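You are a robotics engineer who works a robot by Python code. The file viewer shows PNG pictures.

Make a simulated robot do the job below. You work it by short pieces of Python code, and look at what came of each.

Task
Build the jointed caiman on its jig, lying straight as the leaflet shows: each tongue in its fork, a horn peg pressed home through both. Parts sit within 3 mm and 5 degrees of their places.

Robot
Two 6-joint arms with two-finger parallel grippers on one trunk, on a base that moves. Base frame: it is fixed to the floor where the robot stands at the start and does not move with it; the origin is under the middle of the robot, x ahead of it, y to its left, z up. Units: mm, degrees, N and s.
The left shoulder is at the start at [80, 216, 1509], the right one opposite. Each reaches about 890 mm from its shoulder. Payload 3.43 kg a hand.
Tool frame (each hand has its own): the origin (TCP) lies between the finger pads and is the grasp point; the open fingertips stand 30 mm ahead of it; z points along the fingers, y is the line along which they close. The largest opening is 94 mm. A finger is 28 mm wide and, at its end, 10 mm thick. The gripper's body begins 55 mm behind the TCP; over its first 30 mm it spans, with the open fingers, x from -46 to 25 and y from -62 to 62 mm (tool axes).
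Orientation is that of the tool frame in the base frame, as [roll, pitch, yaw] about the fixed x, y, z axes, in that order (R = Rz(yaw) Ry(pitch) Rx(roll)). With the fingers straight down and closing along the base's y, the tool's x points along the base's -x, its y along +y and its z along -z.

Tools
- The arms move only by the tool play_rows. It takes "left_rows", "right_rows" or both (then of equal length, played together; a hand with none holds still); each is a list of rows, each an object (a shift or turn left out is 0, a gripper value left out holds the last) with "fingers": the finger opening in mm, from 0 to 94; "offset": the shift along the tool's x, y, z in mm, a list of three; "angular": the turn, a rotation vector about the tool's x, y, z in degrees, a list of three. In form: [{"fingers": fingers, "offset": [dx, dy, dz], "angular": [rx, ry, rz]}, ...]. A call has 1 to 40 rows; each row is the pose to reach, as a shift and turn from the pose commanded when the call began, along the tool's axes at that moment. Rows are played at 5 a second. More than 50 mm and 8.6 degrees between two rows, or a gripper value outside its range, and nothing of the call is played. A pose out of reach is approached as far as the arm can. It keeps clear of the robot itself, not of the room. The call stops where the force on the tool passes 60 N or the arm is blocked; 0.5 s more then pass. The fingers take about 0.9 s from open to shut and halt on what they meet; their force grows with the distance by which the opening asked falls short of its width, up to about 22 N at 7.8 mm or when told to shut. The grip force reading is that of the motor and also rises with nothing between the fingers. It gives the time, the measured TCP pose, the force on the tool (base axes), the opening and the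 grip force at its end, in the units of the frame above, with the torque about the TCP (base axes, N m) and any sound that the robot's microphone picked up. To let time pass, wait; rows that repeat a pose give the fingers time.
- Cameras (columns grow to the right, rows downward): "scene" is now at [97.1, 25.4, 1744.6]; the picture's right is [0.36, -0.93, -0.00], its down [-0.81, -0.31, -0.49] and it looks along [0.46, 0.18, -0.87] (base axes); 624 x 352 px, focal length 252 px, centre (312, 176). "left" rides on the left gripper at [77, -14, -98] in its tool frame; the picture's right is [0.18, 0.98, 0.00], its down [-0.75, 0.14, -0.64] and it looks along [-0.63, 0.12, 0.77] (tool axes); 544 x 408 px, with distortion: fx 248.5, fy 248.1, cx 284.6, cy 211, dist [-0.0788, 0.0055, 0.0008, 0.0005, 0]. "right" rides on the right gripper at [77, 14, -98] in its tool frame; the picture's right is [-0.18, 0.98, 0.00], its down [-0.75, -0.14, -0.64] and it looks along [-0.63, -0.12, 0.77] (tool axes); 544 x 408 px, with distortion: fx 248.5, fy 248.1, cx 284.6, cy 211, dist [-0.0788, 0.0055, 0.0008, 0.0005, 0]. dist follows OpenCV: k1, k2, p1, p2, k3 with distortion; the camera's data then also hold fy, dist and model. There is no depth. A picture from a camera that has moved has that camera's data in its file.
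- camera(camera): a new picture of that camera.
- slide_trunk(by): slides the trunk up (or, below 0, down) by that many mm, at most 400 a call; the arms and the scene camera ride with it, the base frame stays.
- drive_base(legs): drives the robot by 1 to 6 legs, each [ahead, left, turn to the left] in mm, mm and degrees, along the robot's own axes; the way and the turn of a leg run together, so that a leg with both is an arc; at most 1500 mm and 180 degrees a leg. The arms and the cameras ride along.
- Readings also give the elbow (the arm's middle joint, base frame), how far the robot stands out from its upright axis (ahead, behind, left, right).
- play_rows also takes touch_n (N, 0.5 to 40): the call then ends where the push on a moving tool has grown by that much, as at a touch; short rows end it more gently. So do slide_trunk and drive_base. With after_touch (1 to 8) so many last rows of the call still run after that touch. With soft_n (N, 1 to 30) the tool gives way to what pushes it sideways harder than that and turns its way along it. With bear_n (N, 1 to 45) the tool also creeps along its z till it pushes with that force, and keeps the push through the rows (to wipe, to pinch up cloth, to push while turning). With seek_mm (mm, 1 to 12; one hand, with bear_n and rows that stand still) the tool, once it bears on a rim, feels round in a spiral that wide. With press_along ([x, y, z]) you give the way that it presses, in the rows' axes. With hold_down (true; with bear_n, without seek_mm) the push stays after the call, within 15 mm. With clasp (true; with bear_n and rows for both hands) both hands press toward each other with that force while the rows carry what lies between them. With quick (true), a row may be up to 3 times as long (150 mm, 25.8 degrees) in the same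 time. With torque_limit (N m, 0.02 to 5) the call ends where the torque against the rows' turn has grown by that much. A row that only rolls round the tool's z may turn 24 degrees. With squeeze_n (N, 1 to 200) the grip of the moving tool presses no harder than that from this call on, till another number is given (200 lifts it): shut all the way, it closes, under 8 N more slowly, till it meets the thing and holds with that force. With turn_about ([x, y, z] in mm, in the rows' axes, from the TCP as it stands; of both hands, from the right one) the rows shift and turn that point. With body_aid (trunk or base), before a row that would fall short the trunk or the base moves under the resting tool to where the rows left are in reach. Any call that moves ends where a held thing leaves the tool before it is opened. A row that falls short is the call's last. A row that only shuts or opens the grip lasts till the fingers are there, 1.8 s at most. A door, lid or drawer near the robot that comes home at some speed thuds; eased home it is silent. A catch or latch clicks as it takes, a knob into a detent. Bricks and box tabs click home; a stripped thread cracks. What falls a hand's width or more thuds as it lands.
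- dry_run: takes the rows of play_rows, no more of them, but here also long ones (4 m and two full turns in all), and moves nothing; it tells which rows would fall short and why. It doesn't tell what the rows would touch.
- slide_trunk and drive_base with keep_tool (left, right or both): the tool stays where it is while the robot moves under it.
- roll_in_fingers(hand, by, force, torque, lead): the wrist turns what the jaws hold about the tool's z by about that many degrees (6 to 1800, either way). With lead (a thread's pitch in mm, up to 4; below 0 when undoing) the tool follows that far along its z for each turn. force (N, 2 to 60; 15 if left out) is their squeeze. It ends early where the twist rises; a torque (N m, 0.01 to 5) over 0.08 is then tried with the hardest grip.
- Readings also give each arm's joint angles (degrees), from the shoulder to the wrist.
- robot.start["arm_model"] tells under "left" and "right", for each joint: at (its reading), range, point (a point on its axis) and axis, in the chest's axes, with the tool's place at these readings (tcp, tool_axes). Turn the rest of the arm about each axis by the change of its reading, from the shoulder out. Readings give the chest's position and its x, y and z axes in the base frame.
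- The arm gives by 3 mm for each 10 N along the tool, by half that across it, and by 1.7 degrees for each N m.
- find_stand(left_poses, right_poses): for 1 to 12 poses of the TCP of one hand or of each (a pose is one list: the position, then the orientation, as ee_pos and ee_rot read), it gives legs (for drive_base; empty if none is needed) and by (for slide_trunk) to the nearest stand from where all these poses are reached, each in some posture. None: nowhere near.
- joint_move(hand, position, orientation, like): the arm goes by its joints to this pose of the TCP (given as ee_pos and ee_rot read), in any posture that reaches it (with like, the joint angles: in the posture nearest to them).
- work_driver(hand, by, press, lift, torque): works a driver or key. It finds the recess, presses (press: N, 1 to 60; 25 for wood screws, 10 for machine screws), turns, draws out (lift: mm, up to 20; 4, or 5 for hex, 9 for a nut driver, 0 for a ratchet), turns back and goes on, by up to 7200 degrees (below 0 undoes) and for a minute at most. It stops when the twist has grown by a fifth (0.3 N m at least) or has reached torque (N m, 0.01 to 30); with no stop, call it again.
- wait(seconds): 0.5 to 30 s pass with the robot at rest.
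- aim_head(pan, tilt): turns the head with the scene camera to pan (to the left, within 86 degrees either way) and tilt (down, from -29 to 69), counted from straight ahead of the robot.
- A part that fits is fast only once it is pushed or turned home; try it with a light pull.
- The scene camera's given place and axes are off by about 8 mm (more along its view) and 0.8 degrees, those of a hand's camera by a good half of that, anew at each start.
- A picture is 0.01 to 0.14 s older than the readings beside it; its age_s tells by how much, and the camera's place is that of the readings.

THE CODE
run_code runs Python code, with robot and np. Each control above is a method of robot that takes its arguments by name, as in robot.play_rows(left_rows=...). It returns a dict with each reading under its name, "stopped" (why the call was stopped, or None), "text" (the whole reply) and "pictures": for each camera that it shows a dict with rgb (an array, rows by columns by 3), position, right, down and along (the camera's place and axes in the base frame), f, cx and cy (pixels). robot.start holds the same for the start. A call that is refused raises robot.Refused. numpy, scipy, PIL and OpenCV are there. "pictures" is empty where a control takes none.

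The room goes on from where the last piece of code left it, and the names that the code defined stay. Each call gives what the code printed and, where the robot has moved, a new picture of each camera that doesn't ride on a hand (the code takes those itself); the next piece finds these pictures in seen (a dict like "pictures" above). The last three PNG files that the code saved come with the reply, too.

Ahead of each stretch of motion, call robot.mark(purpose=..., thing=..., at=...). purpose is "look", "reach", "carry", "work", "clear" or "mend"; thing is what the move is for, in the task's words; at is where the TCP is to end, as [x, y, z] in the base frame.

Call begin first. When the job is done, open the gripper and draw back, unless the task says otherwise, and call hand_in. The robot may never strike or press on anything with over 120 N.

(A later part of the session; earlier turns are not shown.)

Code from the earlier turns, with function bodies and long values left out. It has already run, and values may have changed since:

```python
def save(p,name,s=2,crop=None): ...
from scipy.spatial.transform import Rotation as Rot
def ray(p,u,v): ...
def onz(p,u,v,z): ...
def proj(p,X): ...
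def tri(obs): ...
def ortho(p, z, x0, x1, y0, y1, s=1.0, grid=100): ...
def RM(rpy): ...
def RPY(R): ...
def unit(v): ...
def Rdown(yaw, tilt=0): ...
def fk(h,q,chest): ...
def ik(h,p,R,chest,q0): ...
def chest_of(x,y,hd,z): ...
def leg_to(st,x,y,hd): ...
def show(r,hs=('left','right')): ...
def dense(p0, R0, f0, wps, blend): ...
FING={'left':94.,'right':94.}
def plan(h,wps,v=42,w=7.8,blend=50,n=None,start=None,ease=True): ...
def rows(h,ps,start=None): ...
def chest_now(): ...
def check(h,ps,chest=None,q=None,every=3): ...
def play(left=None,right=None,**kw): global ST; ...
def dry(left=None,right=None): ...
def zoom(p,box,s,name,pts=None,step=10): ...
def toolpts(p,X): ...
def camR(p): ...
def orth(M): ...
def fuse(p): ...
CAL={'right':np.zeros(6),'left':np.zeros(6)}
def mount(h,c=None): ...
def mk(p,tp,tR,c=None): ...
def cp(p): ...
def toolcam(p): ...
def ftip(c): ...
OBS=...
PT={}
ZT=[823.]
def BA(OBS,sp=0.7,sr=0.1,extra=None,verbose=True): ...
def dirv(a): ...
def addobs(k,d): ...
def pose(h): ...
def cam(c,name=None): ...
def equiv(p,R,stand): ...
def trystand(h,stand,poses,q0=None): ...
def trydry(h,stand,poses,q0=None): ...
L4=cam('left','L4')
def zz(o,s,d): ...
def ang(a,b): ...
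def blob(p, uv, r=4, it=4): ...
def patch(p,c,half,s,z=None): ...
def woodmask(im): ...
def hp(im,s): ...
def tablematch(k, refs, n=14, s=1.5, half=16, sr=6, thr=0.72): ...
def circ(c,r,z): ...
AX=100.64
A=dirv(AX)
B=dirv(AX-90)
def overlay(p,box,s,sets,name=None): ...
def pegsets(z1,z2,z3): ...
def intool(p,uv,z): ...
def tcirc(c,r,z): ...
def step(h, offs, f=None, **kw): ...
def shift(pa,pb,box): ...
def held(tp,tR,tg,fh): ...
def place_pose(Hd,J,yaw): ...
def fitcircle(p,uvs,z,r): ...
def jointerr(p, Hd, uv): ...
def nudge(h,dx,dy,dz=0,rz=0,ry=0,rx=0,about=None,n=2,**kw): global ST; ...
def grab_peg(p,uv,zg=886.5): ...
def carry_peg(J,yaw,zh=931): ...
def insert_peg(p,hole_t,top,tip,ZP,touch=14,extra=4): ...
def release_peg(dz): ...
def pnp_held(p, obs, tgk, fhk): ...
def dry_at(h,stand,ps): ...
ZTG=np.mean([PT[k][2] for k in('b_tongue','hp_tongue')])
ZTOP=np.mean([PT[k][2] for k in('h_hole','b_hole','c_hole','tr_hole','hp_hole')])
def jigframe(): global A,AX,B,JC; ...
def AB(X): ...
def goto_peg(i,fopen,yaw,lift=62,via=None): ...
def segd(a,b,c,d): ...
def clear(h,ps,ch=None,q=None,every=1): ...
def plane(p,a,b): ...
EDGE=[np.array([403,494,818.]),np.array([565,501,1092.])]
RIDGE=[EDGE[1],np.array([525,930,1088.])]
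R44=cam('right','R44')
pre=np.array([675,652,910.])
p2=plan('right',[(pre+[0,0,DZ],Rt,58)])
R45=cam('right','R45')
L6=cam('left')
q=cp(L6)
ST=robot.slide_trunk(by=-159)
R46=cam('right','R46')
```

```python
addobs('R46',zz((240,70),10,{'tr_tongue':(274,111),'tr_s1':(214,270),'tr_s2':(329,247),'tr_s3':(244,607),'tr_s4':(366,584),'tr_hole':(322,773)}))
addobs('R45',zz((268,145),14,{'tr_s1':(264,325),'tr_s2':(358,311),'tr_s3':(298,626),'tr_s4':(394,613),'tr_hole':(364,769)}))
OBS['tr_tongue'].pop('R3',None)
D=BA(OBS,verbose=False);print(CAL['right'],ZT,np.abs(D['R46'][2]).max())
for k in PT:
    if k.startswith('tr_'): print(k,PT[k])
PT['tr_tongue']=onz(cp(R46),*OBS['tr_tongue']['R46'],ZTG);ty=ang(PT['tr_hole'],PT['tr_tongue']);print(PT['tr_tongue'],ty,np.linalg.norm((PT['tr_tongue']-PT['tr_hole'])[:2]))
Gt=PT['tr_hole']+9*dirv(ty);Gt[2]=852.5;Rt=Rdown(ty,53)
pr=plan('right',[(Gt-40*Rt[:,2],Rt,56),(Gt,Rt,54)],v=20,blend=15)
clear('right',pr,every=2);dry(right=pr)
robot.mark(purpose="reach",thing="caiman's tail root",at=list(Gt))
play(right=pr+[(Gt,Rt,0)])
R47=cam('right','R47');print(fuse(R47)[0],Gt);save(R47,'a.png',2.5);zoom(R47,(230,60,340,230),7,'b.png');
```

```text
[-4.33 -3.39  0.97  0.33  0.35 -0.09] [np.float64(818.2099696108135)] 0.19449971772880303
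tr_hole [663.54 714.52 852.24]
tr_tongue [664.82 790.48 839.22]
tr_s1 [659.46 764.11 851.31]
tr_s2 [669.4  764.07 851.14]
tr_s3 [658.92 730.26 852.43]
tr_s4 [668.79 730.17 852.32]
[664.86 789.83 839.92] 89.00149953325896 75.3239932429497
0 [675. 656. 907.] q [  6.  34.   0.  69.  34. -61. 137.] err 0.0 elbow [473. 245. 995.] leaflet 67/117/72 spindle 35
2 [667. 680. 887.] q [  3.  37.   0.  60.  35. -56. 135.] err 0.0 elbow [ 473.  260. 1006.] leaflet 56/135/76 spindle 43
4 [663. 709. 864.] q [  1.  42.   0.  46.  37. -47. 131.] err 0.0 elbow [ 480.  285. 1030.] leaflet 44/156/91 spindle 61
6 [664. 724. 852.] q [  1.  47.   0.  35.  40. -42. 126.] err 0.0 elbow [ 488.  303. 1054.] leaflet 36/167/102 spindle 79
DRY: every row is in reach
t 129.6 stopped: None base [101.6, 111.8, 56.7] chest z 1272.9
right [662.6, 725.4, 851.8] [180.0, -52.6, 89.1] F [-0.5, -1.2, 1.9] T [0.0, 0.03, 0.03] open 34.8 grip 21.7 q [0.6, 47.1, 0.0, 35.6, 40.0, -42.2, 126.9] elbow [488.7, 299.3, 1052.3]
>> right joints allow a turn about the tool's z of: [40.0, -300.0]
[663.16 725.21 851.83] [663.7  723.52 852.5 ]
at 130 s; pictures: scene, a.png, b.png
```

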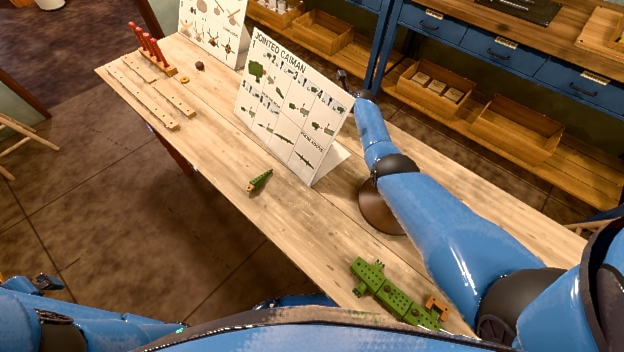

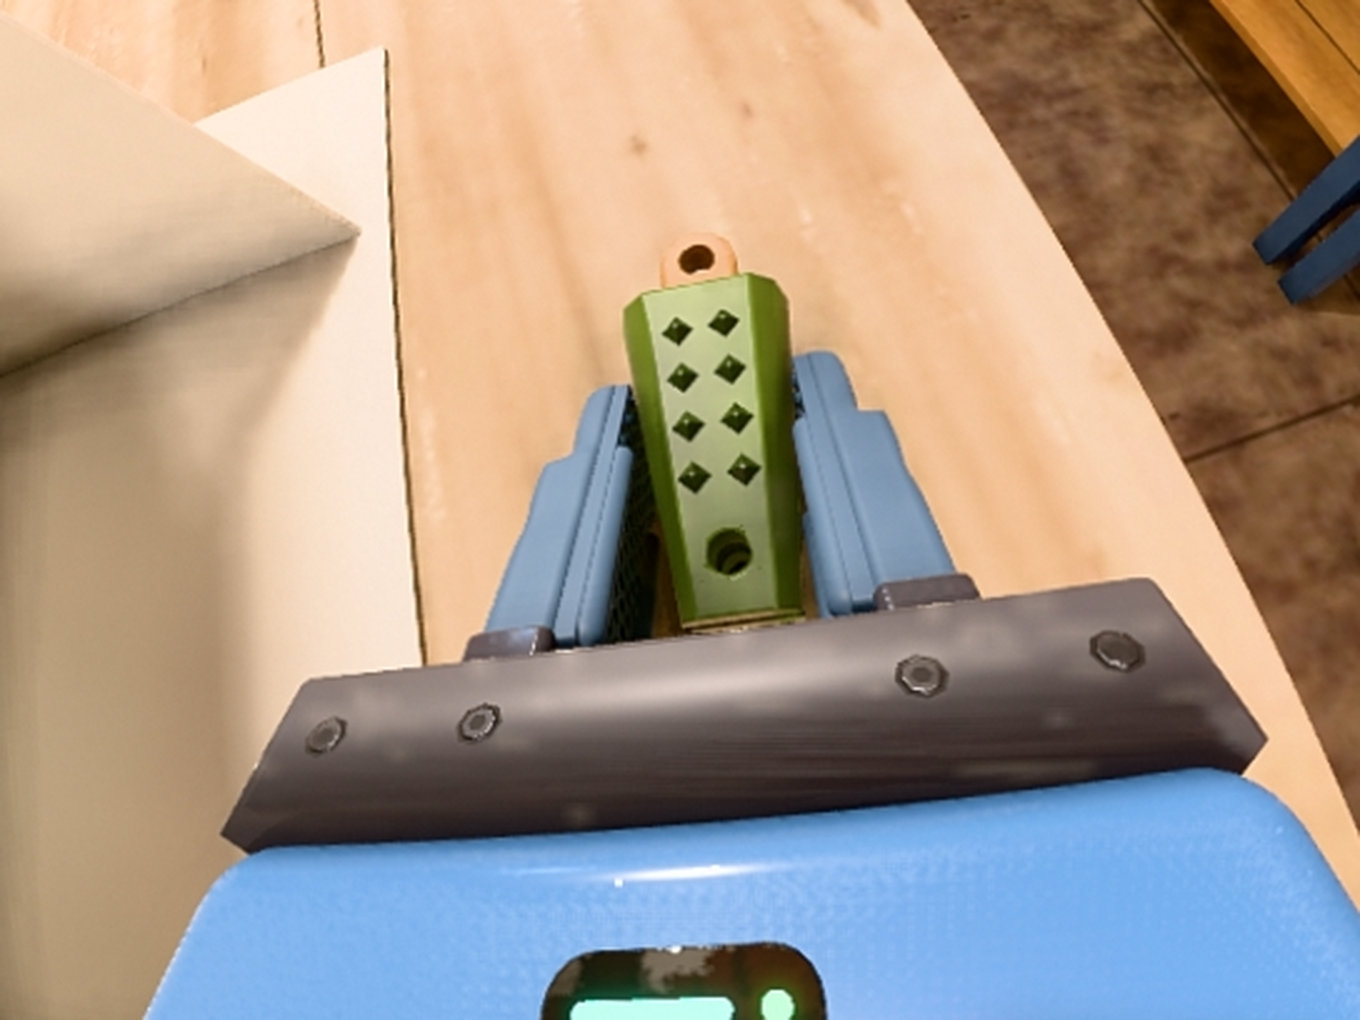

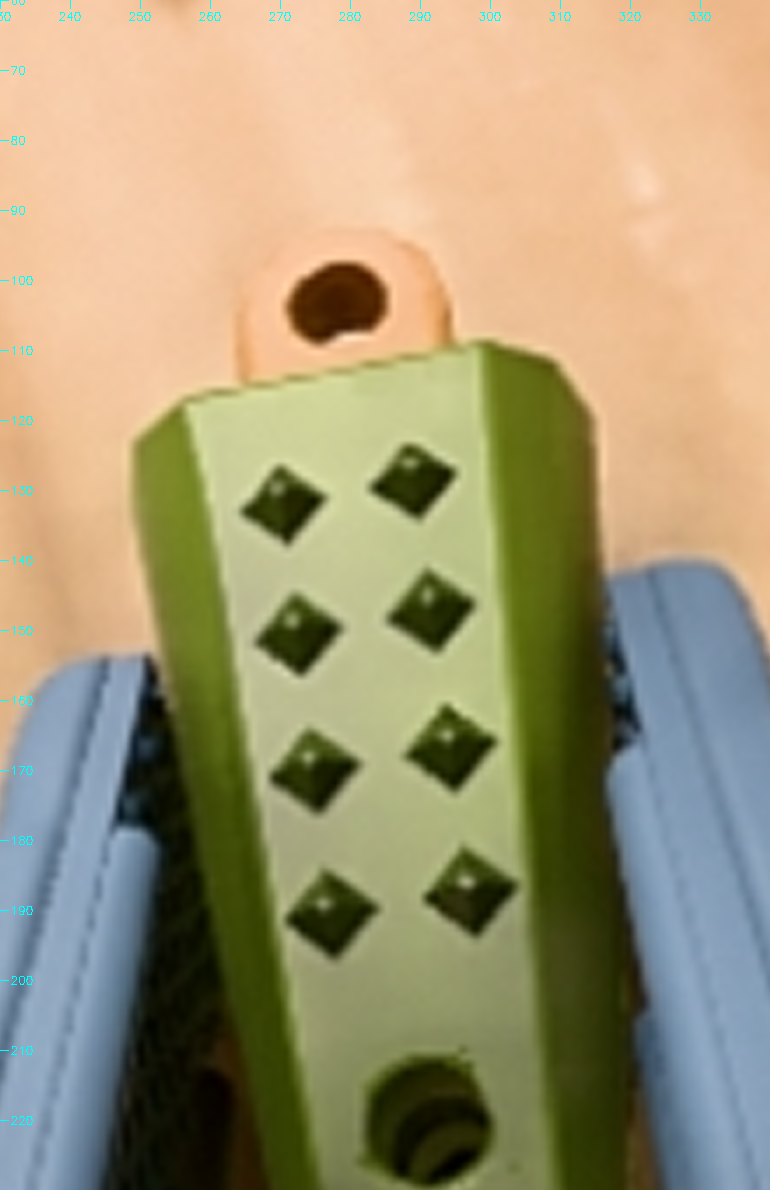

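```python
for k in ('tr_s1','tr_s2','tr_s3','tr_s4','tr_hole'): PT[k]=onz(cp(R46),*OBS[k]['R46'],ZTOP)
TRO=zz((230,60),7,{'tr_tongue':(338,302),'tr_s1':(284,505),'tr_s2':(414,481),'tr_s3':(331,914),'tr_s4':(471,893),'tr_hole':(429,1122)})
TR=pnp_held(R47,TRO,'tr_tongue','tr_hole');TR['zt']=ZTG;print(TR,RPY(TR['Rrel']))
p0,R0=pose('right');robot.mark(purpose="carry",thing="caiman's tail root",at=[677,650,1140])
play(right=plan('right',[(p0+[2,-12,18],None,None),((677,650,908),None,None)],v=22,blend=12))
ST=robot.slide_trunk(by=232);show(ST,['right'])
R48=cam('right','R48');print(shift(R47,R48,(262,120,305,200)));save(R48,'a.png',2)
J4=JC+202.9*A
T,Rb=place_pose(TR,J4,AX+180);pre=T+31*A+[0,0,7];print(T,RPY(Rb))
w=[((665,450,1085),Rdown(120,38),None),((520,375,1015),Rdown(195,6),None),((405,350,955),Rdown(262,20),None),(pre+[12,8,30],Rdown(279,43),None),(pre,Rb,None)]
pr=plan('right',w,v=42,blend=[70,70,50,20]);print(len(pr));clear('right',pr,every=2)
print(min(min(segd(p+R@np.array([77,14,-98.]),p+R@np.array([40,0,-130.]),*E_) for E_ in(EDGE,RIDGE)) for p,R,f in pr))
```

```text
moved [-0.64  0.54  0.    0.37] res 0.3433263327366376
{'tg': array([30.08, -0.42, 59.03]), 'fh': array([-5.97,  0.12, -8.35]), 'Rrel': array([[ 0.61, -0.01,  0.79],
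       [-0.  , -1.  , -0.01],
       [ 0.79,  0.  , -0.61]]), 'z': np.float64(851.8327431864662), 'zt': np.float64(839.9171029011211)} [179.96 -52.64  -0.37]
t 131.4 stopped: None base [101.6, 111.8, 56.7] chest z 1272.9
right [675.0, 648.9, 907.1] [179.9, -52.6, 89.1] F [0.1, 0.6, -0.2] T [0.0, -0.03, 0.01] open 34.8 grip 21.7 q [6.1, 33.3, 0.0, 70.7, 33.6, -62.7, 137.4] elbow [470.4, 240.7, 990.8]
>> right joints allow a turn about the tool's z of: [30.0, -310.0]
t 134.8 stopped: None base [101.6, 111.8, 56.7] chest z 1504.4
right [674.7, 649.6, 1137.3] [179.9, -52.6, 89.1] F [0.3, -0.2, 0.1] T [0.01, -0.03, -0.03] open 34.8 grip 22.5 q [6.1, 33.3, 0.0, 70.9, 33.6, -62.8, 137.5] elbow [471.0, 242.0, 1220.7]
(array([0.02, 0.04], dtype=float32), 0.99)
[345.95 292.6  851.83] [179.96 -52.64 -79.73]
31
0 [ 675.  638. 1135.] q [  7.  32.   0.  72.  35. -65. 135.] err 0.0 elbow [ 471.  235. 1219.] leaflet 147/68/78 spindle 243
2 [ 671.  568. 1117.] q [ 13.  28.   0.  79.  38. -79. 124.] err 0.0 elbow [ 471.  203. 1202.] leaflet 173/55/63 spindle 236
4 [ 664.  488. 1094.] q [ 19.  24.   0.  83.  39. -95. 111.] err 0.0 elbow [ 469.  174. 1189.] leaflet 206/80/48 spindle 213
6 [ 642.  446. 1076.] q [  20.   21.    0.   87.   36. -104.   98.] err 0.0 elbow [ 458.  163. 1181.] leaflet 209/102/44 spindle 158
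8 [ 619.  427. 1063.] q [  18.   19.    0.   89.   31. -109.   85.] err 0.0 elbow [ 446.  160. 1175.] leaflet 197/91/44 spindle 126
10 [ 592.  412. 1050.] q [  14.   16.    0.   93.   24. -113.   73.] err 0.0 elbow [ 427.  156. 1167.] leaflet 176/56/47 spindle 98
12 [ 565.  398. 1037.] q [  10.   13.    0.   97.   17. -114.   61.] err 0.0 elbow [ 404.  148. 1159.] leaflet 154/24/53 spindle 75
14 [ 537.  386. 1023.] q [   4.    9.    0.  101.    9. -115.   49.] err 0.0 elbow [ 381.  135. 1152.] leaflet 136/24/62 spindle 58
16 [ 510.  376. 1009.] q [  -1.    6.    0.  103.    4. -115.   38.] err 0.0 elbow [ 364.  123. 1147.] leaflet 126/47/71 spindle 54
17 [ 496.  371. 1002.] q [  -2.    5.    0.  102.    4. -115.   32.] err 1.2 elbow [ 359.  120. 1146.] leaflet 121/59/76 spindle 56
18 [484. 368. 996.] q [  -4.    4.    0.  102.    3. -115.   26.] err 3.5 elbow [ 355.  116. 1145.] leaflet 118/72/80 spindle 61
19 [471. 364. 989.] q [  -6.    3.    0.  101.    2. -115.   20.] err 5.5 elbow [ 351.  113. 1145.] leaflet 116/86/84 spindle 67
20 [457. 361. 982.] q [  -9.    2.    0.  100.    1. -115.   14.] err 7.0 elbow [ 347.  111. 1144.] leaflet 115/98/88 spindle 76
21 [445. 359. 976.] q [ -11.    2.    0.   99.    1. -115.    9.] err 7.9 elbow [ 344.  109. 1144.] leaflet 117/107/92 spindle 85
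22 [432. 356. 968.] q [ -13.    2.    0.   98.   -0. -115.    4.] err 8.3 elbow [ 341.  107. 1143.] leaflet 121/111/96 spindle 94
23 [420. 353. 961.] q [ -16.    1.    0.   97.   -1. -115.   -2.] err 7.8 elbow [ 338.  106. 1143.] leaflet 126/110/100 spindle 104
24 [410. 350. 953.] q [ -18.    1.    0.   95.   -3. -115.   -7.] err 6.5 elbow [ 336.  106. 1143.] leaflet 131/105/104 spindle 112
25 [392. 345. 937.] q [ -22.    3.    0.   89.   -4. -115.   -8.] err 11.8 elbow [ 335.  115. 1144.] leaflet 132/100/107 spindle 126
26 [377. 340. 920.] q [ -26.    5.    0.   81.   -6. -115.   -9.] err 14.5 elbow [ 333.  131. 1147.] leaflet 130/95/107 spindle 139
27 [363. 335. 902.] q [ -30.    9.    0.   70.   -7. -115.  -10.] err 13.5 elbow [ 330.  155. 1152.] leaflet 129/91/106 spindle 151
28 [350. 329. 883.] q [ -33.   14.    0.   57.   -8. -115.  -10.] err 6.2 elbow [ 326.  185. 1161.] leaflet 128/87/103 spindle 161
30 [340. 323. 859.] q [ -35.   22.    0.   36.   -7. -110.   -8.] err 0.0 elbow [ 319.  234. 1183.] leaflet 121/84/97 spindle 170
107.17400172429129
at 135 s; pictures: scene, a.png
```

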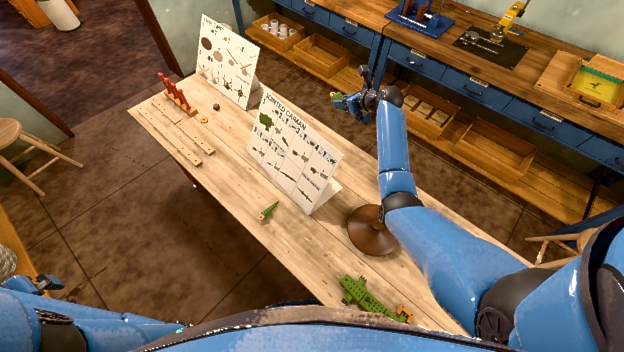

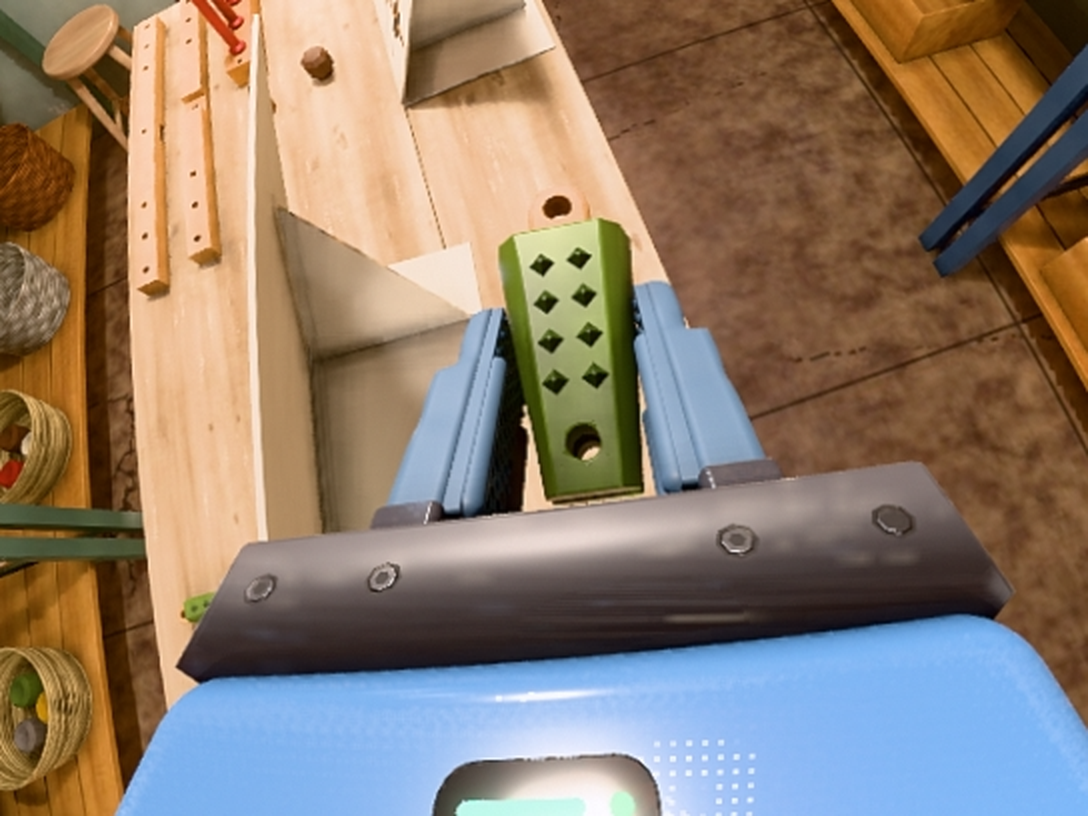

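```python
w=[((670,440,1080),Rdown(118,36),None),((525,360,1012),Rdown(195,2),None),((410,345,945),Rdown(262,12),None),(pre+[12,8,28],Rdown(279,38),None),(pre,Rb,None)]
pr=plan('right',w,v=42,blend=[70,70,50,20]);print(len(pr));clear('right',pr,every=2);dry(right=pr+[(T,Rb,0)])
```

```text
33
0 [ 675.  638. 1135.] q [  7.  32.   0.  72.  34. -65. 136.] err 0.0 elbow [ 471.  235. 1219.] leaflet 147/68/78 spindle 243
2 [ 673.  569. 1116.] q [ 13.  28.   0.  79.  37. -78. 125.] err 0.0 elbow [ 470.  204. 1202.] leaflet 172/55/65 spindle 236
4 [ 670.  491. 1094.] q [ 19.  24.   0.  84.  38. -93. 114.] err 0.0 elbow [ 468.  174. 1189.] leaflet 205/77/54 spindle 218
6 [ 650.  439. 1073.] q [  21.   21.    0.   88.   35. -103.  101.] err 0.0 elbow [ 456.  158. 1178.] leaflet 214/108/54 spindle 155
8 [ 630.  420. 1062.] q [  19.   19.    0.   91.   29. -108.   88.] err 0.0 elbow [ 444.  155. 1173.] leaflet 205/104/56 spindle 123
10 [ 605.  404. 1050.] q [  16.   16.    0.   95.   23. -111.   76.] err 0.0 elbow [ 426.  150. 1165.] leaflet 187/76/60 spindle 94
12 [ 579.  390. 1037.] q [  12.   12.    0.   99.   16. -113.   64.] err 0.0 elbow [ 403.  141. 1157.] leaflet 167/43/65 spindle 68
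14 [ 552.  377. 1024.] q [   7.    8.    0.  103.    9. -113.   52.] err 0.0 elbow [ 380.  128. 1150.] leaflet 150/32/73 spindle 49
16 [ 526.  366. 1011.] q [   1.    3.    0.  106.    2. -111.   42.] err 0.0 elbow [ 357.  110. 1145.] leaflet 142/48/81 spindle 39
18 [500. 359. 997.] q [  -2.    1.    0.  106.    1. -111.   30.] err 0.0 elbow [ 348.  100. 1143.] leaflet 137/71/88 spindle 43
20 [474. 353. 982.] q [  -6.   -1.    0.  105.    1. -111.   18.] err 0.0 elbow [ 340.   92. 1142.] leaflet 134/96/94 spindle 57
22 [449. 350. 967.] q [ -10.   -2.    0.  104.   -0. -111.    7.] err 0.0 elbow [ 335.   86. 1141.] leaflet 136/118/100 spindle 77
24 [424. 346. 952.] q [ -15.   -3.    0.  102.   -1. -110.   -3.] err 0.0 elbow [ 331.   82. 1141.] leaflet 143/122/106 spindle 98
26 [396. 341. 930.] q [ -21.   -1.    0.   94.   -4. -112.   -9.] err 0.0 elbow [ 332.   94. 1142.] leaflet 142/110/112 spindle 122
28 [367. 335. 902.] q [ -28.    5.    0.   79.   -6. -115.  -10.] err 0.0 elbow [ 330.  129. 1146.] leaflet 138/98/112 spindle 147
30 [346. 327. 873.] q [ -34.   14.    0.   56.   -7. -115.  -10.] err 0.0 elbow [ 324.  184. 1161.] leaflet 130/88/105 spindle 165
32 [340. 323. 859.] q [ -35.   22.    0.   36.   -7. -110.   -8.] err 0.0 elbow [ 319.  234. 1183.] leaflet 121/84/97 spindle 170
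DRY: right hand would fall short: row 28, 29, 30, 31, 32, 33, 34 (row 28: joint 6 at its end (1 is at the shoulder); short by 11.0 mm and 169.0 degrees; another posture of the arm reaches the last pose; with body_aid the robot looks for a place from which the rows are in reach)
at 135 s; pictures: scene
```

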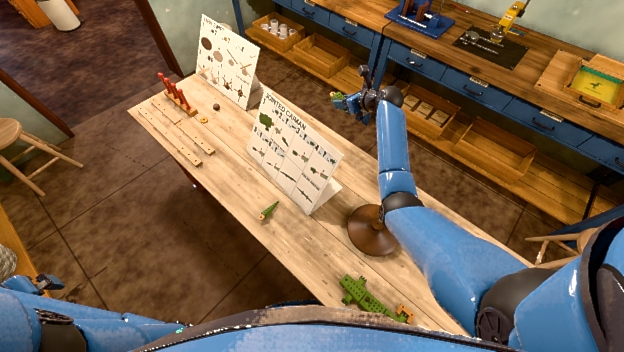

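```python
def rows(h,ps,start=None):
    p0,R0=start or pose(h);out=[];prev=np.zeros(3)
    for p,R,f in ps:
        v=np.degrees(Rot.from_matrix(R0.T@R).as_rotvec());a=np.linalg.norm(v)
        if a>1e-6:
            v2=v/a*(a-360)
            if np.linalg.norm(v2-prev)<np.linalg.norm(v-prev): v=v2
        prev=v;out.append(dict(offset=[float(x) for x in R0.T@(p-p0)],angular=[float(x) for x in v],fingers=round(f,2)))
    return out
w=[((670,440,1080),Rdown(118,36),None),((525,360,1012),Rdown(195,2),None),((410,345,945),Rdown(262,10),None),(pre+[12,10,27],Rdown(279,34),None),(pre,Rb,None)]
pr=plan('right',w,v=42,blend=[70,70,50,20]);print(len(pr));clear('right',pr[22:],q=[-10,-2,0,104,0,-111,7],every=1);dry(right=pr+[(T,Rb,0)])
an=np.array([r_['angular'] for r_ in rows('right',pr)]);print(np.linalg.norm(np.diff(an,axis=0),axis=1).round(1))
print(min((p+R@np.array(c))[2] for p,R,f in pr for c in ((4,0,61),(28,0,72.7),(-41,0,2))))
```

```text
33
0 [446. 350. 966.] q [ -11.   -3.    0.  104.   -0. -109.    6.] err 0.0 elbow [ 333.   81. 1141.] leaflet 141/121/101 spindle 80
1 [433. 348. 958.] q [ -13.   -3.    0.  104.   -1. -109.    1.] err 0.0 elbow [ 331.   78. 1141.] leaflet 145/125/104 spindle 91
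2 [421. 346. 950.] q [ -15.   -4.    0.  102.   -1. -108.   -5.] err 0.0 elbow [ 329.   75. 1141.] leaflet 149/124/107 spindle 101
3 [409. 344. 940.] q [ -18.   -4.    0.  100.   -2. -108.   -9.] err 0.0 elbow [ 329.   77. 1141.] leaflet 151/117/111 spindle 112
4 [391. 341. 925.] q [ -22.   -1.    0.   94.   -4. -110.   -9.] err 0.0 elbow [ 330.   91. 1141.] leaflet 147/110/114 spindle 127
5 [376. 338. 910.] q [ -26.    1.    0.   87.   -5. -112.  -10.] err 0.0 elbow [ 331.  108. 1143.] leaflet 144/103/115 spindle 140
6 [361. 335. 894.] q [ -30.    4.    0.   79.   -6. -113.  -11.] err 0.0 elbow [ 329.  128. 1146.] leaflet 143/98/115 spindle 153
7 [351. 331. 881.] q [ -32.    8.    0.   69.   -7. -114.  -11.] err 0.0 elbow [ 326.  153. 1151.] leaflet 139/93/112 spindle 161
8 [345. 327. 870.] q [ -34.   14.    0.   55.   -7. -114.   -9.] err 0.0 elbow [ 324.  186. 1162.] leaflet 130/88/105 spindle 166
9 [341. 324. 862.] q [ -35.   20.    0.   42.   -7. -112.   -8.] err 0.0 elbow [ 321.  219. 1176.] leaflet 123/85/99 spindle 169
10 [340. 323. 859.] q [ -35.   22.    0.   36.   -7. -110.   -8.] err 0.0 elbow [ 319.  234. 1183.] leaflet 121/84/97 spindle 170
DRY: every row is in reach
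[ 4.8  6.3  6.3  6.5  7.   7.7  7.5  7.9  7.5  7.9  7.5  7.9  7.5  7.9  7.5  7.7  7.8  8.2  8.3  8.3  8.   8.4  8.5  8.6  7.9 10.6 11.1 11.1 11.6 12.8  9.7
  3.1]
824.9971653754294
at 135 s; pictures: scene
```

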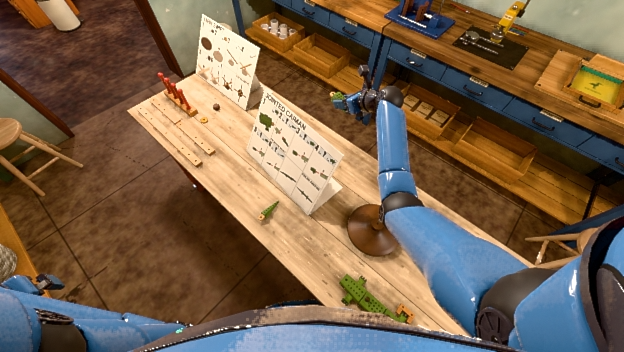

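```python
robot.mark(purpose="carry",thing="caiman's tail root",at=list(pre))
try: play(right=pr)
except robot.Refused as e:
    print('refused',e);play(right=pr[:23]);play(right=pr[23:])
R49=cam('right','R49');print(shift(R47,R49,(262,120,305,200)),fuse(R49)[0]);save(R49,'a.png',2.5);zoom(R49,(220,0,340,130),9,'b.png');
```

```text
t 141.9 stopped: None base [101.6, 111.8, 56.7] chest z 1504.4
right [341.3, 324.3, 857.8] [180.0, -52.4, -79.6] F [-1.0, 0.2, -0.4] T [-0.01, -0.02, -0.01] open 34.8 grip 22.2 q [-35.0, 22.3, 0.0, 35.6, -7.2, -110.0, -7.8] elbow [319.5, 235.4, 1184.6]
>> right joints allow a turn about the tool's z of: [180.0, -160.0]
(array([0.14, 0.17], dtype=float32), 0.85) [341.83 323.81 857.84]
at 142 s; pictures: scene, a.png, b.png
```

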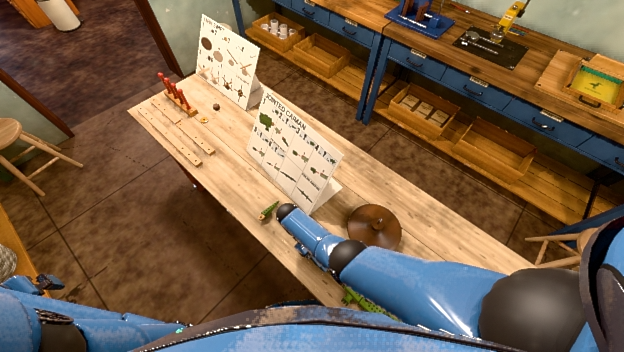

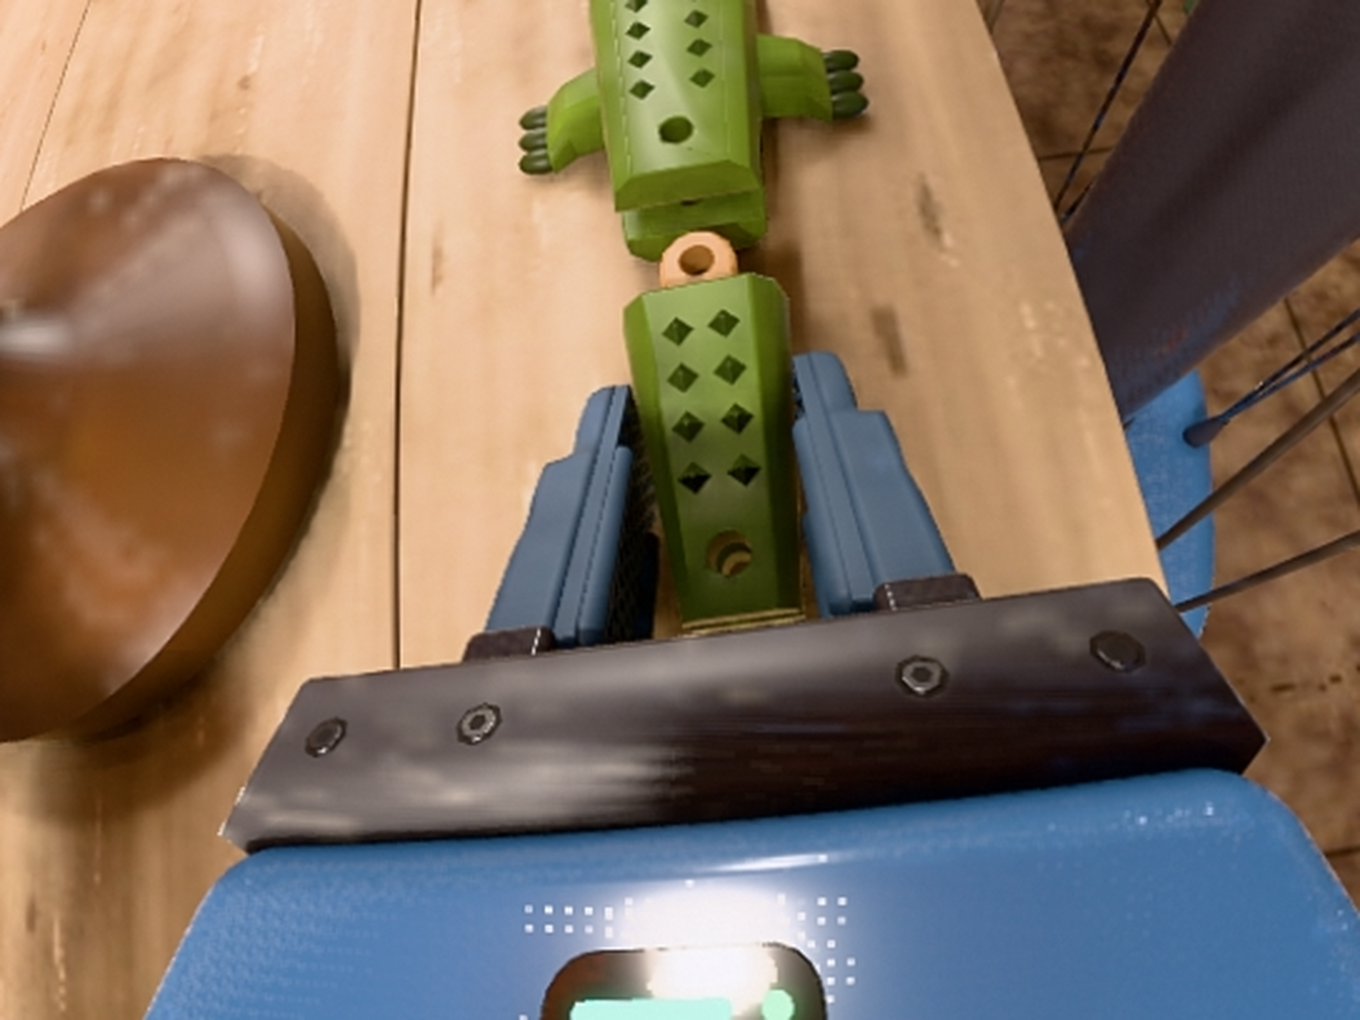

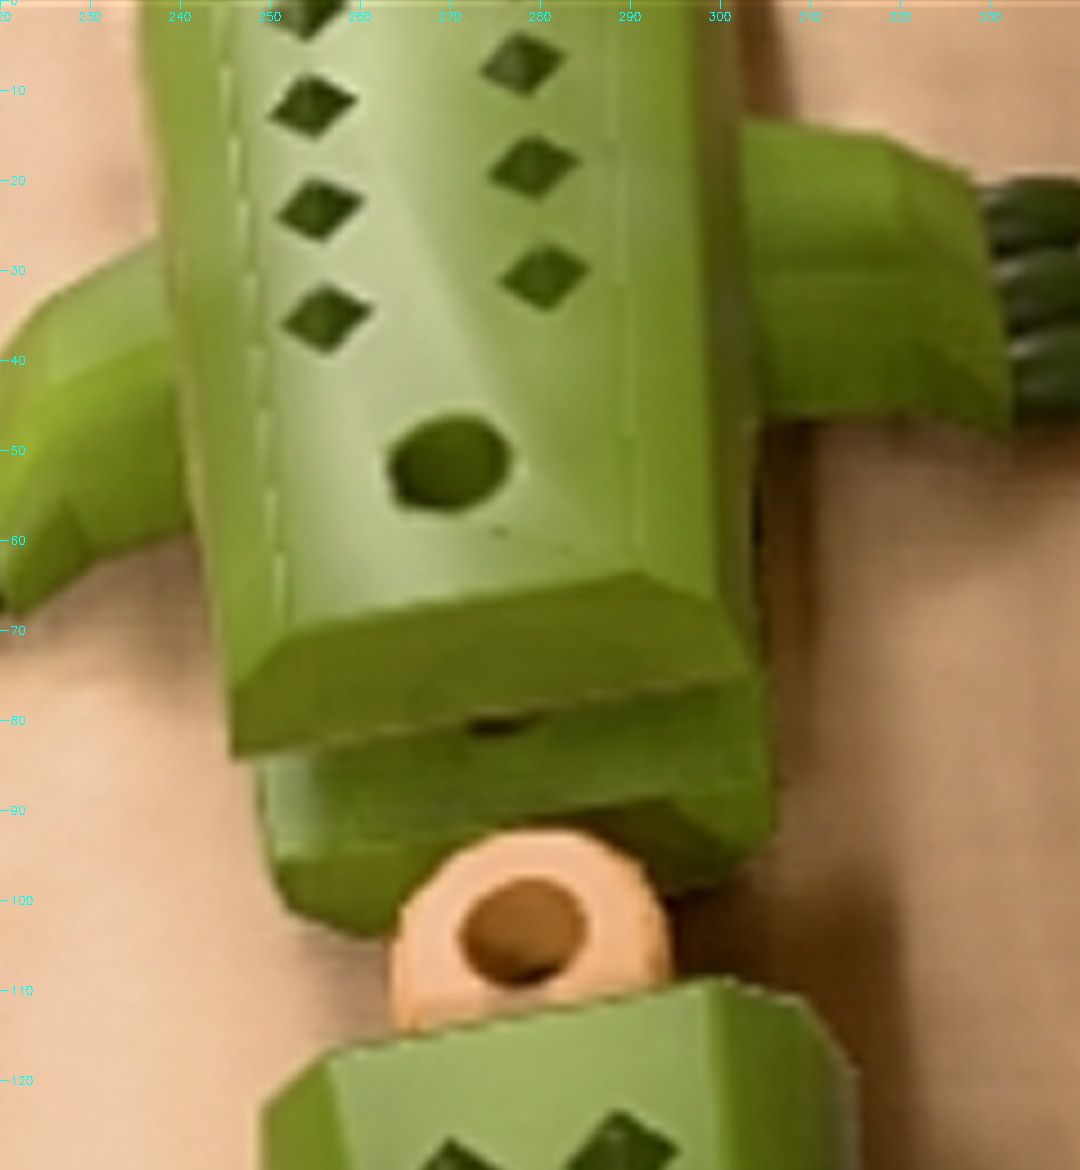

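```python
tablematch('R49',['R33','R34','R39','R44'],thr=.9,n=8)
addobs('R49',{'J4a':(269.9,51.6)});addobs('R44',{'J4a':blob(R44,(56.8,40),3)})
D=BA(OBS,verbose=False);jigframe();q=cp(R49);print(q['tp'],RPY(q['tR']),np.abs(D['R49'][2]).max(),PT['J4a'],AB(PT['J4a']))
print('hole',AB(onz(q,269.9,51.6,ZTOP)),'scutes',AB((onz(q,256.2,35.4,ZTOP)+onz(q,280.5,30.7,ZTOP))/2),AB((onz(q,254.8,11.7,ZTOP)+onz(q,278,7.3,ZTOP))/2))
print('plank',ang(onz(q,166.7,0,ZT[0]),onz(q,158.4,266,ZT[0])))
```

```text
R33 [556. 138.] d [ 0.7 -1.3] ncc 0.95
   R33 [290. 235.] d [ 0.5 -1.6] ncc 0.98
   R34 [290. 236.] d [ 0.5 -1.6] ncc 0.98
   R39 [556. 142.] d [ 0.5 -1.4] ncc 0.99
   R44 [556. 138.] d [ 0.5 -1.1] ncc 0.99
   R44 [547. 166.] d [ 0.9 -0.6] ncc 0.93
jig centre [395.41  29.02 830.83] axis 100.62235187636516
[341.69 324.3  857.61] [179.93 -52.48 -79.67] 0.15723908506038242 [360.31 227.43 852.65] [201.48   2.14]
hole [200.9    2.14] scutes [185.03   1.65] [163.01   0.91]
plank 100.69721166023248
at 142 s; pictures: none, as the robot has not moved
```

```python
J4=JC+201.4*A+0.0*B
T,Rb=place_pose(TR,J4,AX+180);T[2]-=0.9;print(T)
play(right=plan('right',[(T+25*A,Rb,None),(T-0.3*A,Rb,None)],v=5,blend=3,ease=False),touch_n=10)
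R50=cam('right','R50');save(R50,'a.png',2.5);zoom(R50,(225,50,345,170),9,'b.png');print(fuse(R50)[0])
```

```text
[346.24 291.02 850.93]
t 144.0 stopped: None base [101.6, 111.8, 56.7] chest z 1504.0
right [345.4, 289.9, 853.1] [179.9, -52.5, -79.7] F [0.9, 1.2, 0.8] T [-0.02, -0.02, 0.0] open 34.8 grip 22.1 q [-34.4, 14.6, 0.0, 46.7, -7.8, -113.2, -8.7] elbow [324.5, 190.7, 1162.3]
>> right joints allow a turn about the tool's z of: [180.0, -160.0]
[345.67 289.91 852.64]
at 144 s; pictures: scene, a.png, b.png
```

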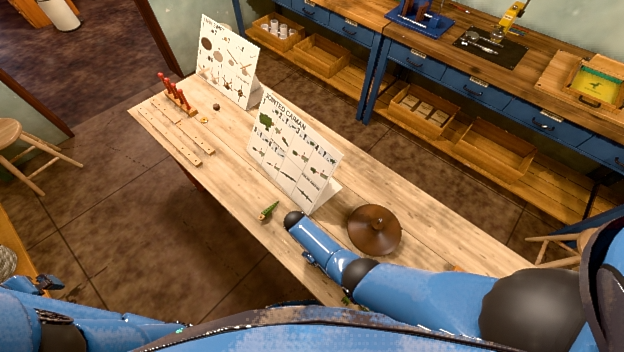

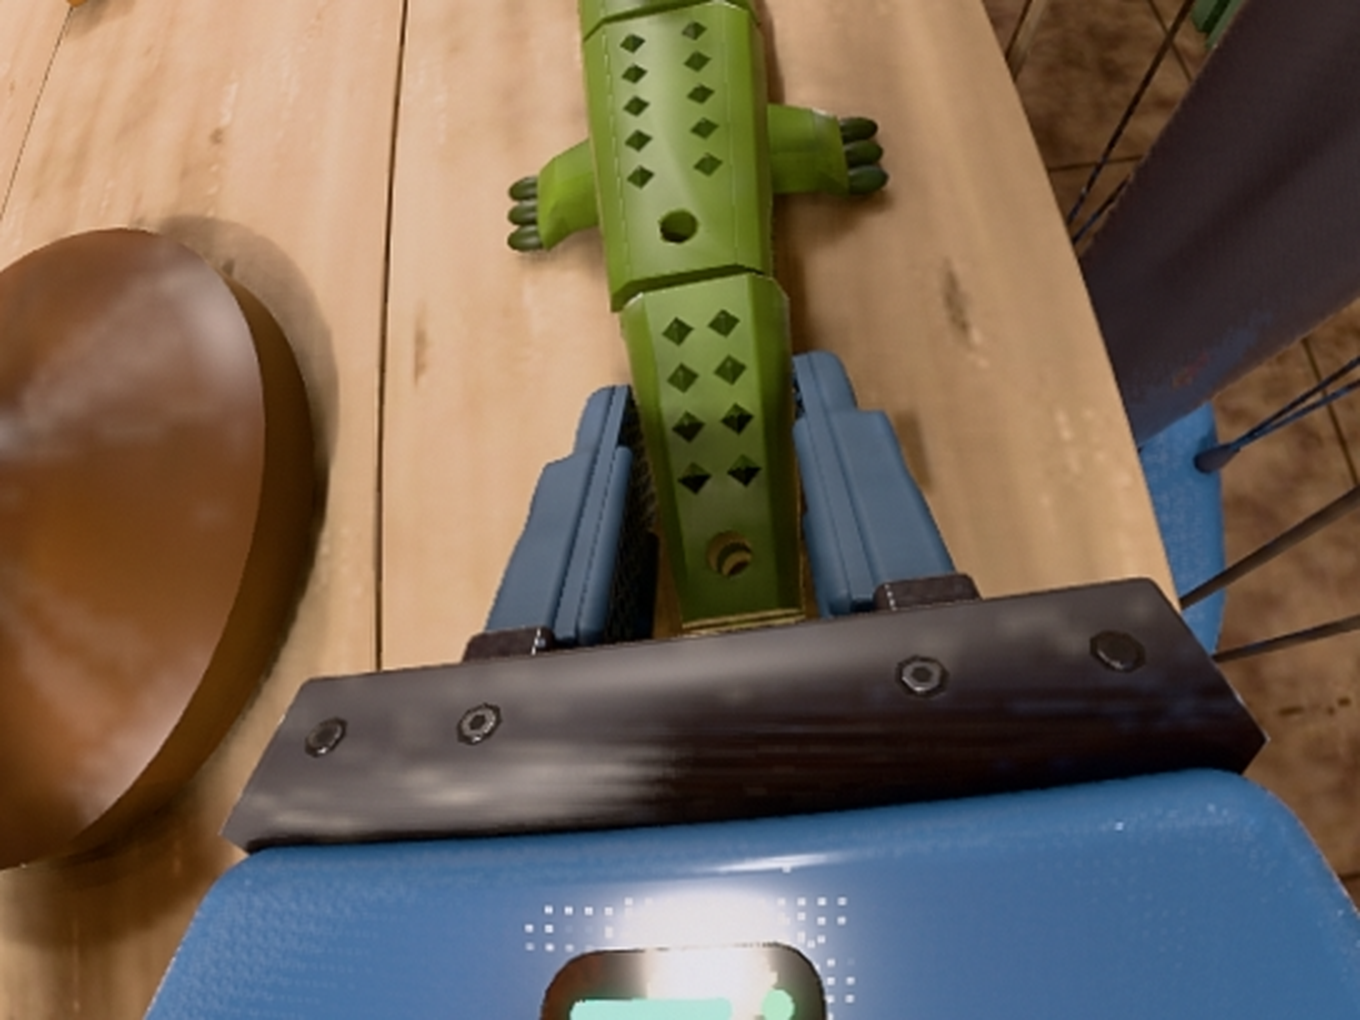

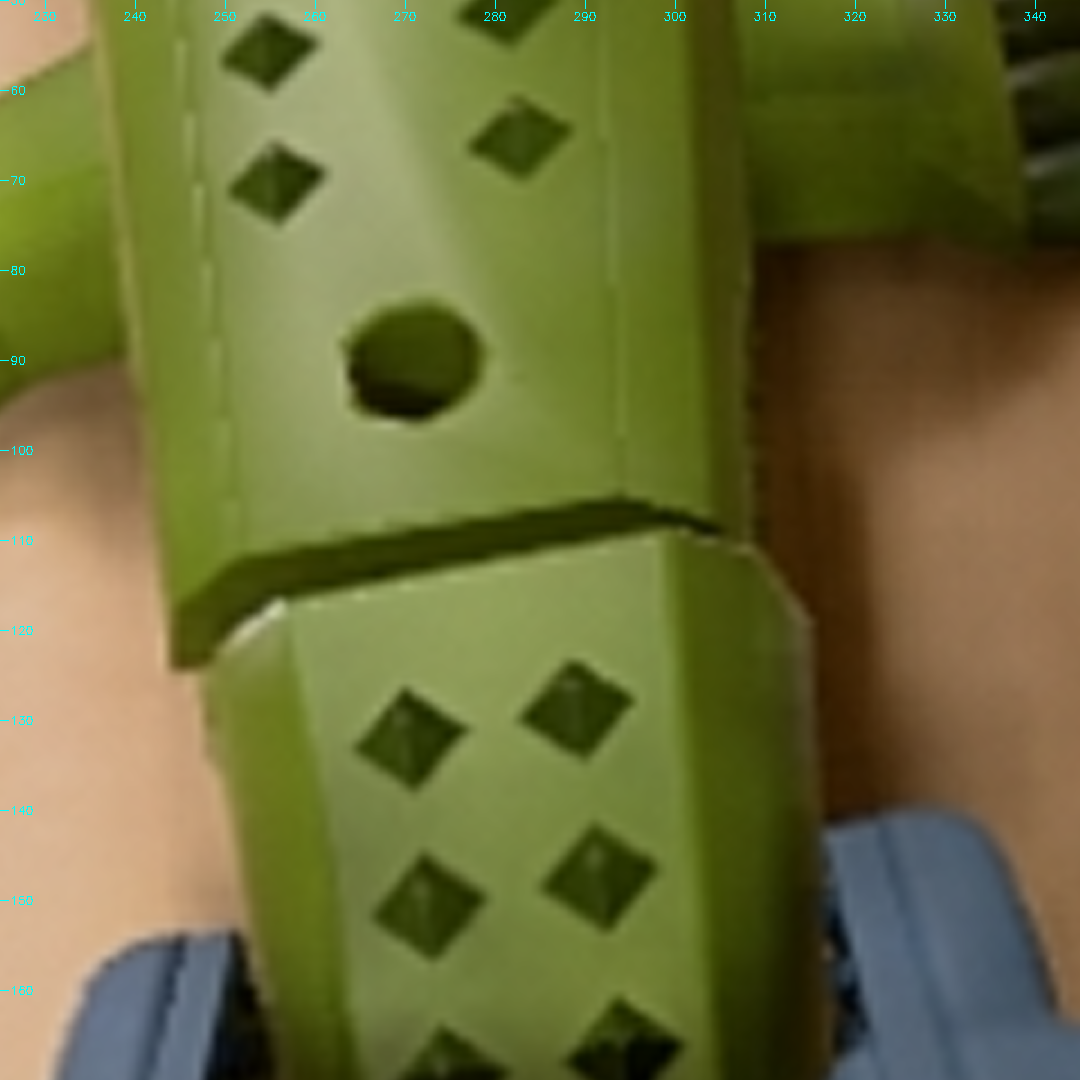

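```python
tablematch('R50',['R49','R39','R44'],thr=.9,n=8)
D=BA(OBS,verbose=False);q=cp(R50);tp,tR=q['tp'],q['tR'];print(tp,RPY(tR),np.abs(D['R50'][2]).max())
print('hips hole',AB(onz(q,271.1,90.2,ZTOP)),'tongue',AB(tp+tR@TR['tg']),(tp+tR@TR['tg'])[2],'rear hole',AB(tp+tR@TR['fh']),(tp+tR@TR['fh'])[2])
zf=(tp+tR@TR['fh'])[2];print('hips hole at own height',AB(onz(q,271.1,90.2,zf)))
print('gap',AB(onz(q,274,108.6,zf)),AB(onz(q,278,112.8,zf)))
print('hips front scutes',AB((onz(q,252.6,16.7,ZTOP)+onz(q,277.3,12.2,ZTOP))/2))
```

```text
R49 [290. 237.] d [-1.2 -1. ] ncc 0.99
   R49 [556. 137.] d [ 0.5 -1.9] ncc 0.99
   R39 [556. 138.] d [ 0.3 -2.1] ncc 0.99
   R44 [556. 138.] d [ 0.3 -1.9] ncc 0.98
   R44 [546. 166.] d [ 0.6 -1.4] ncc 0.95
[346.25 290.36 852.12] [179.93 -52.45 -79.72] 0.16614519717165877
hips hole [200.6    1.91] tongue [200.79  -0.12] 839.9886559661029 rear hole [276.18  -0.1 ] 852.4782993955296
hips hole at own height [200.88   1.87]
gap [213.25   1.52] [216.37  -0.37]
hips front scutes [140.68  -0.05]
at 144 s; pictures: none, as the robot has not moved
```

```python
p0,R0=pose('right');Rq=Rdown(AX+180)
Hp=JC+194*A;Hp[2]=856
pa=[(p0,R0,58)];FING['right']=58
pb=plan('right',[((p0+Hp)/2+[0,0,16],Rdown(AX+180,27),58),(Hp,Rq,58)],v=25,blend=25,start=(p0,R0));FING['right']=0
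clear('right',pb,every=2);dry(right=pa+pb);print(min(p[2]-32.4*abs(R[2,2])-14*abs(R[2,0]) for p,R,f in pb))
robot.mark(purpose="clear",thing="caiman's tail root",at=list(p0))
play(right=pa)
robot.mark(purpose="mend",thing="caiman's hips",at=list(Hp))
play(right=pb)
R51=cam('right','R51');save(R51,'a.png',2.5);print(fuse(R51)[0],AB(fuse(R51)[0]))
tablematch('R51',['R36','R49','R50','R39'],thr=.88,n=8)
```

```text
0 [347. 288. 853.] q [ -34.   12.    0.   51.   -8. -114.   -9.] err 0.0 elbow [ 324.  175. 1158.] leaflet 123/115/110 spindle 167
2 [350. 270. 863.] q [ -33.   -1.    0.   76.   -7. -112.  -11.] err 0.0 elbow [ 326.   94. 1141.] leaflet 157/145/146 spindle 166
4 [354. 249. 866.] q [ -30.  -13.    0.   94.   -5. -103.  -14.] err 0.0 elbow [ 323.   19. 1143.] leaflet 203/181/189 spindle 166
6 [358. 229. 860.] q [-25. -24.   0. 103.  -2. -87. -18.] err 0.0 elbow [ 310.  -47. 1157.] leaflet 252/215/220 spindle 167
8 [360. 220. 856.] q [-21. -28.   0. 106.   0. -77. -23.] err 0.0 elbow [ 296.  -75. 1168.] leaflet 279/233/228 spindle 170
DRY: every row is in reach
822.0671231843643
t 144.7 stopped: None base [101.6, 111.8, 56.7] chest z 1504.0
right [345.5, 290.1, 852.8] [179.9, -52.5, -79.7] F [0.2, -0.1, 0.8] T [0.02, -0.02, -0.01] open 57.8 grip 0.1 q [-34.4, 14.6, 0.0, 46.5, -7.8, -113.1, -8.7] elbow [324.5, 190.7, 1162.3]
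>> right joints allow a turn about the tool's z of: [180.0, -160.0]
t 146.9 stopped: None base [101.6, 111.8, 56.7] chest z 1504.0
right [360.2, 218.6, 856.5] [-179.7, -0.3, -79.5] F [0.7, -0.1, 0.6] T [-0.01, -0.01, 0.02] open 57.8 grip 0.1 q [-21.1, -28.4, 0.0, 105.6, -0.3, -77.4, -22.6] elbow [295.6, -73.8, 1165.5]
>> right joints allow a turn about the tool's z of: [190.0, -150.0]
[361.18 219.41 856.24] [193.44   1.51]
   R49 [451. 158.] d [0.2 3.5] ncc 0.93
at 147 s; pictures: scene, a.png
```

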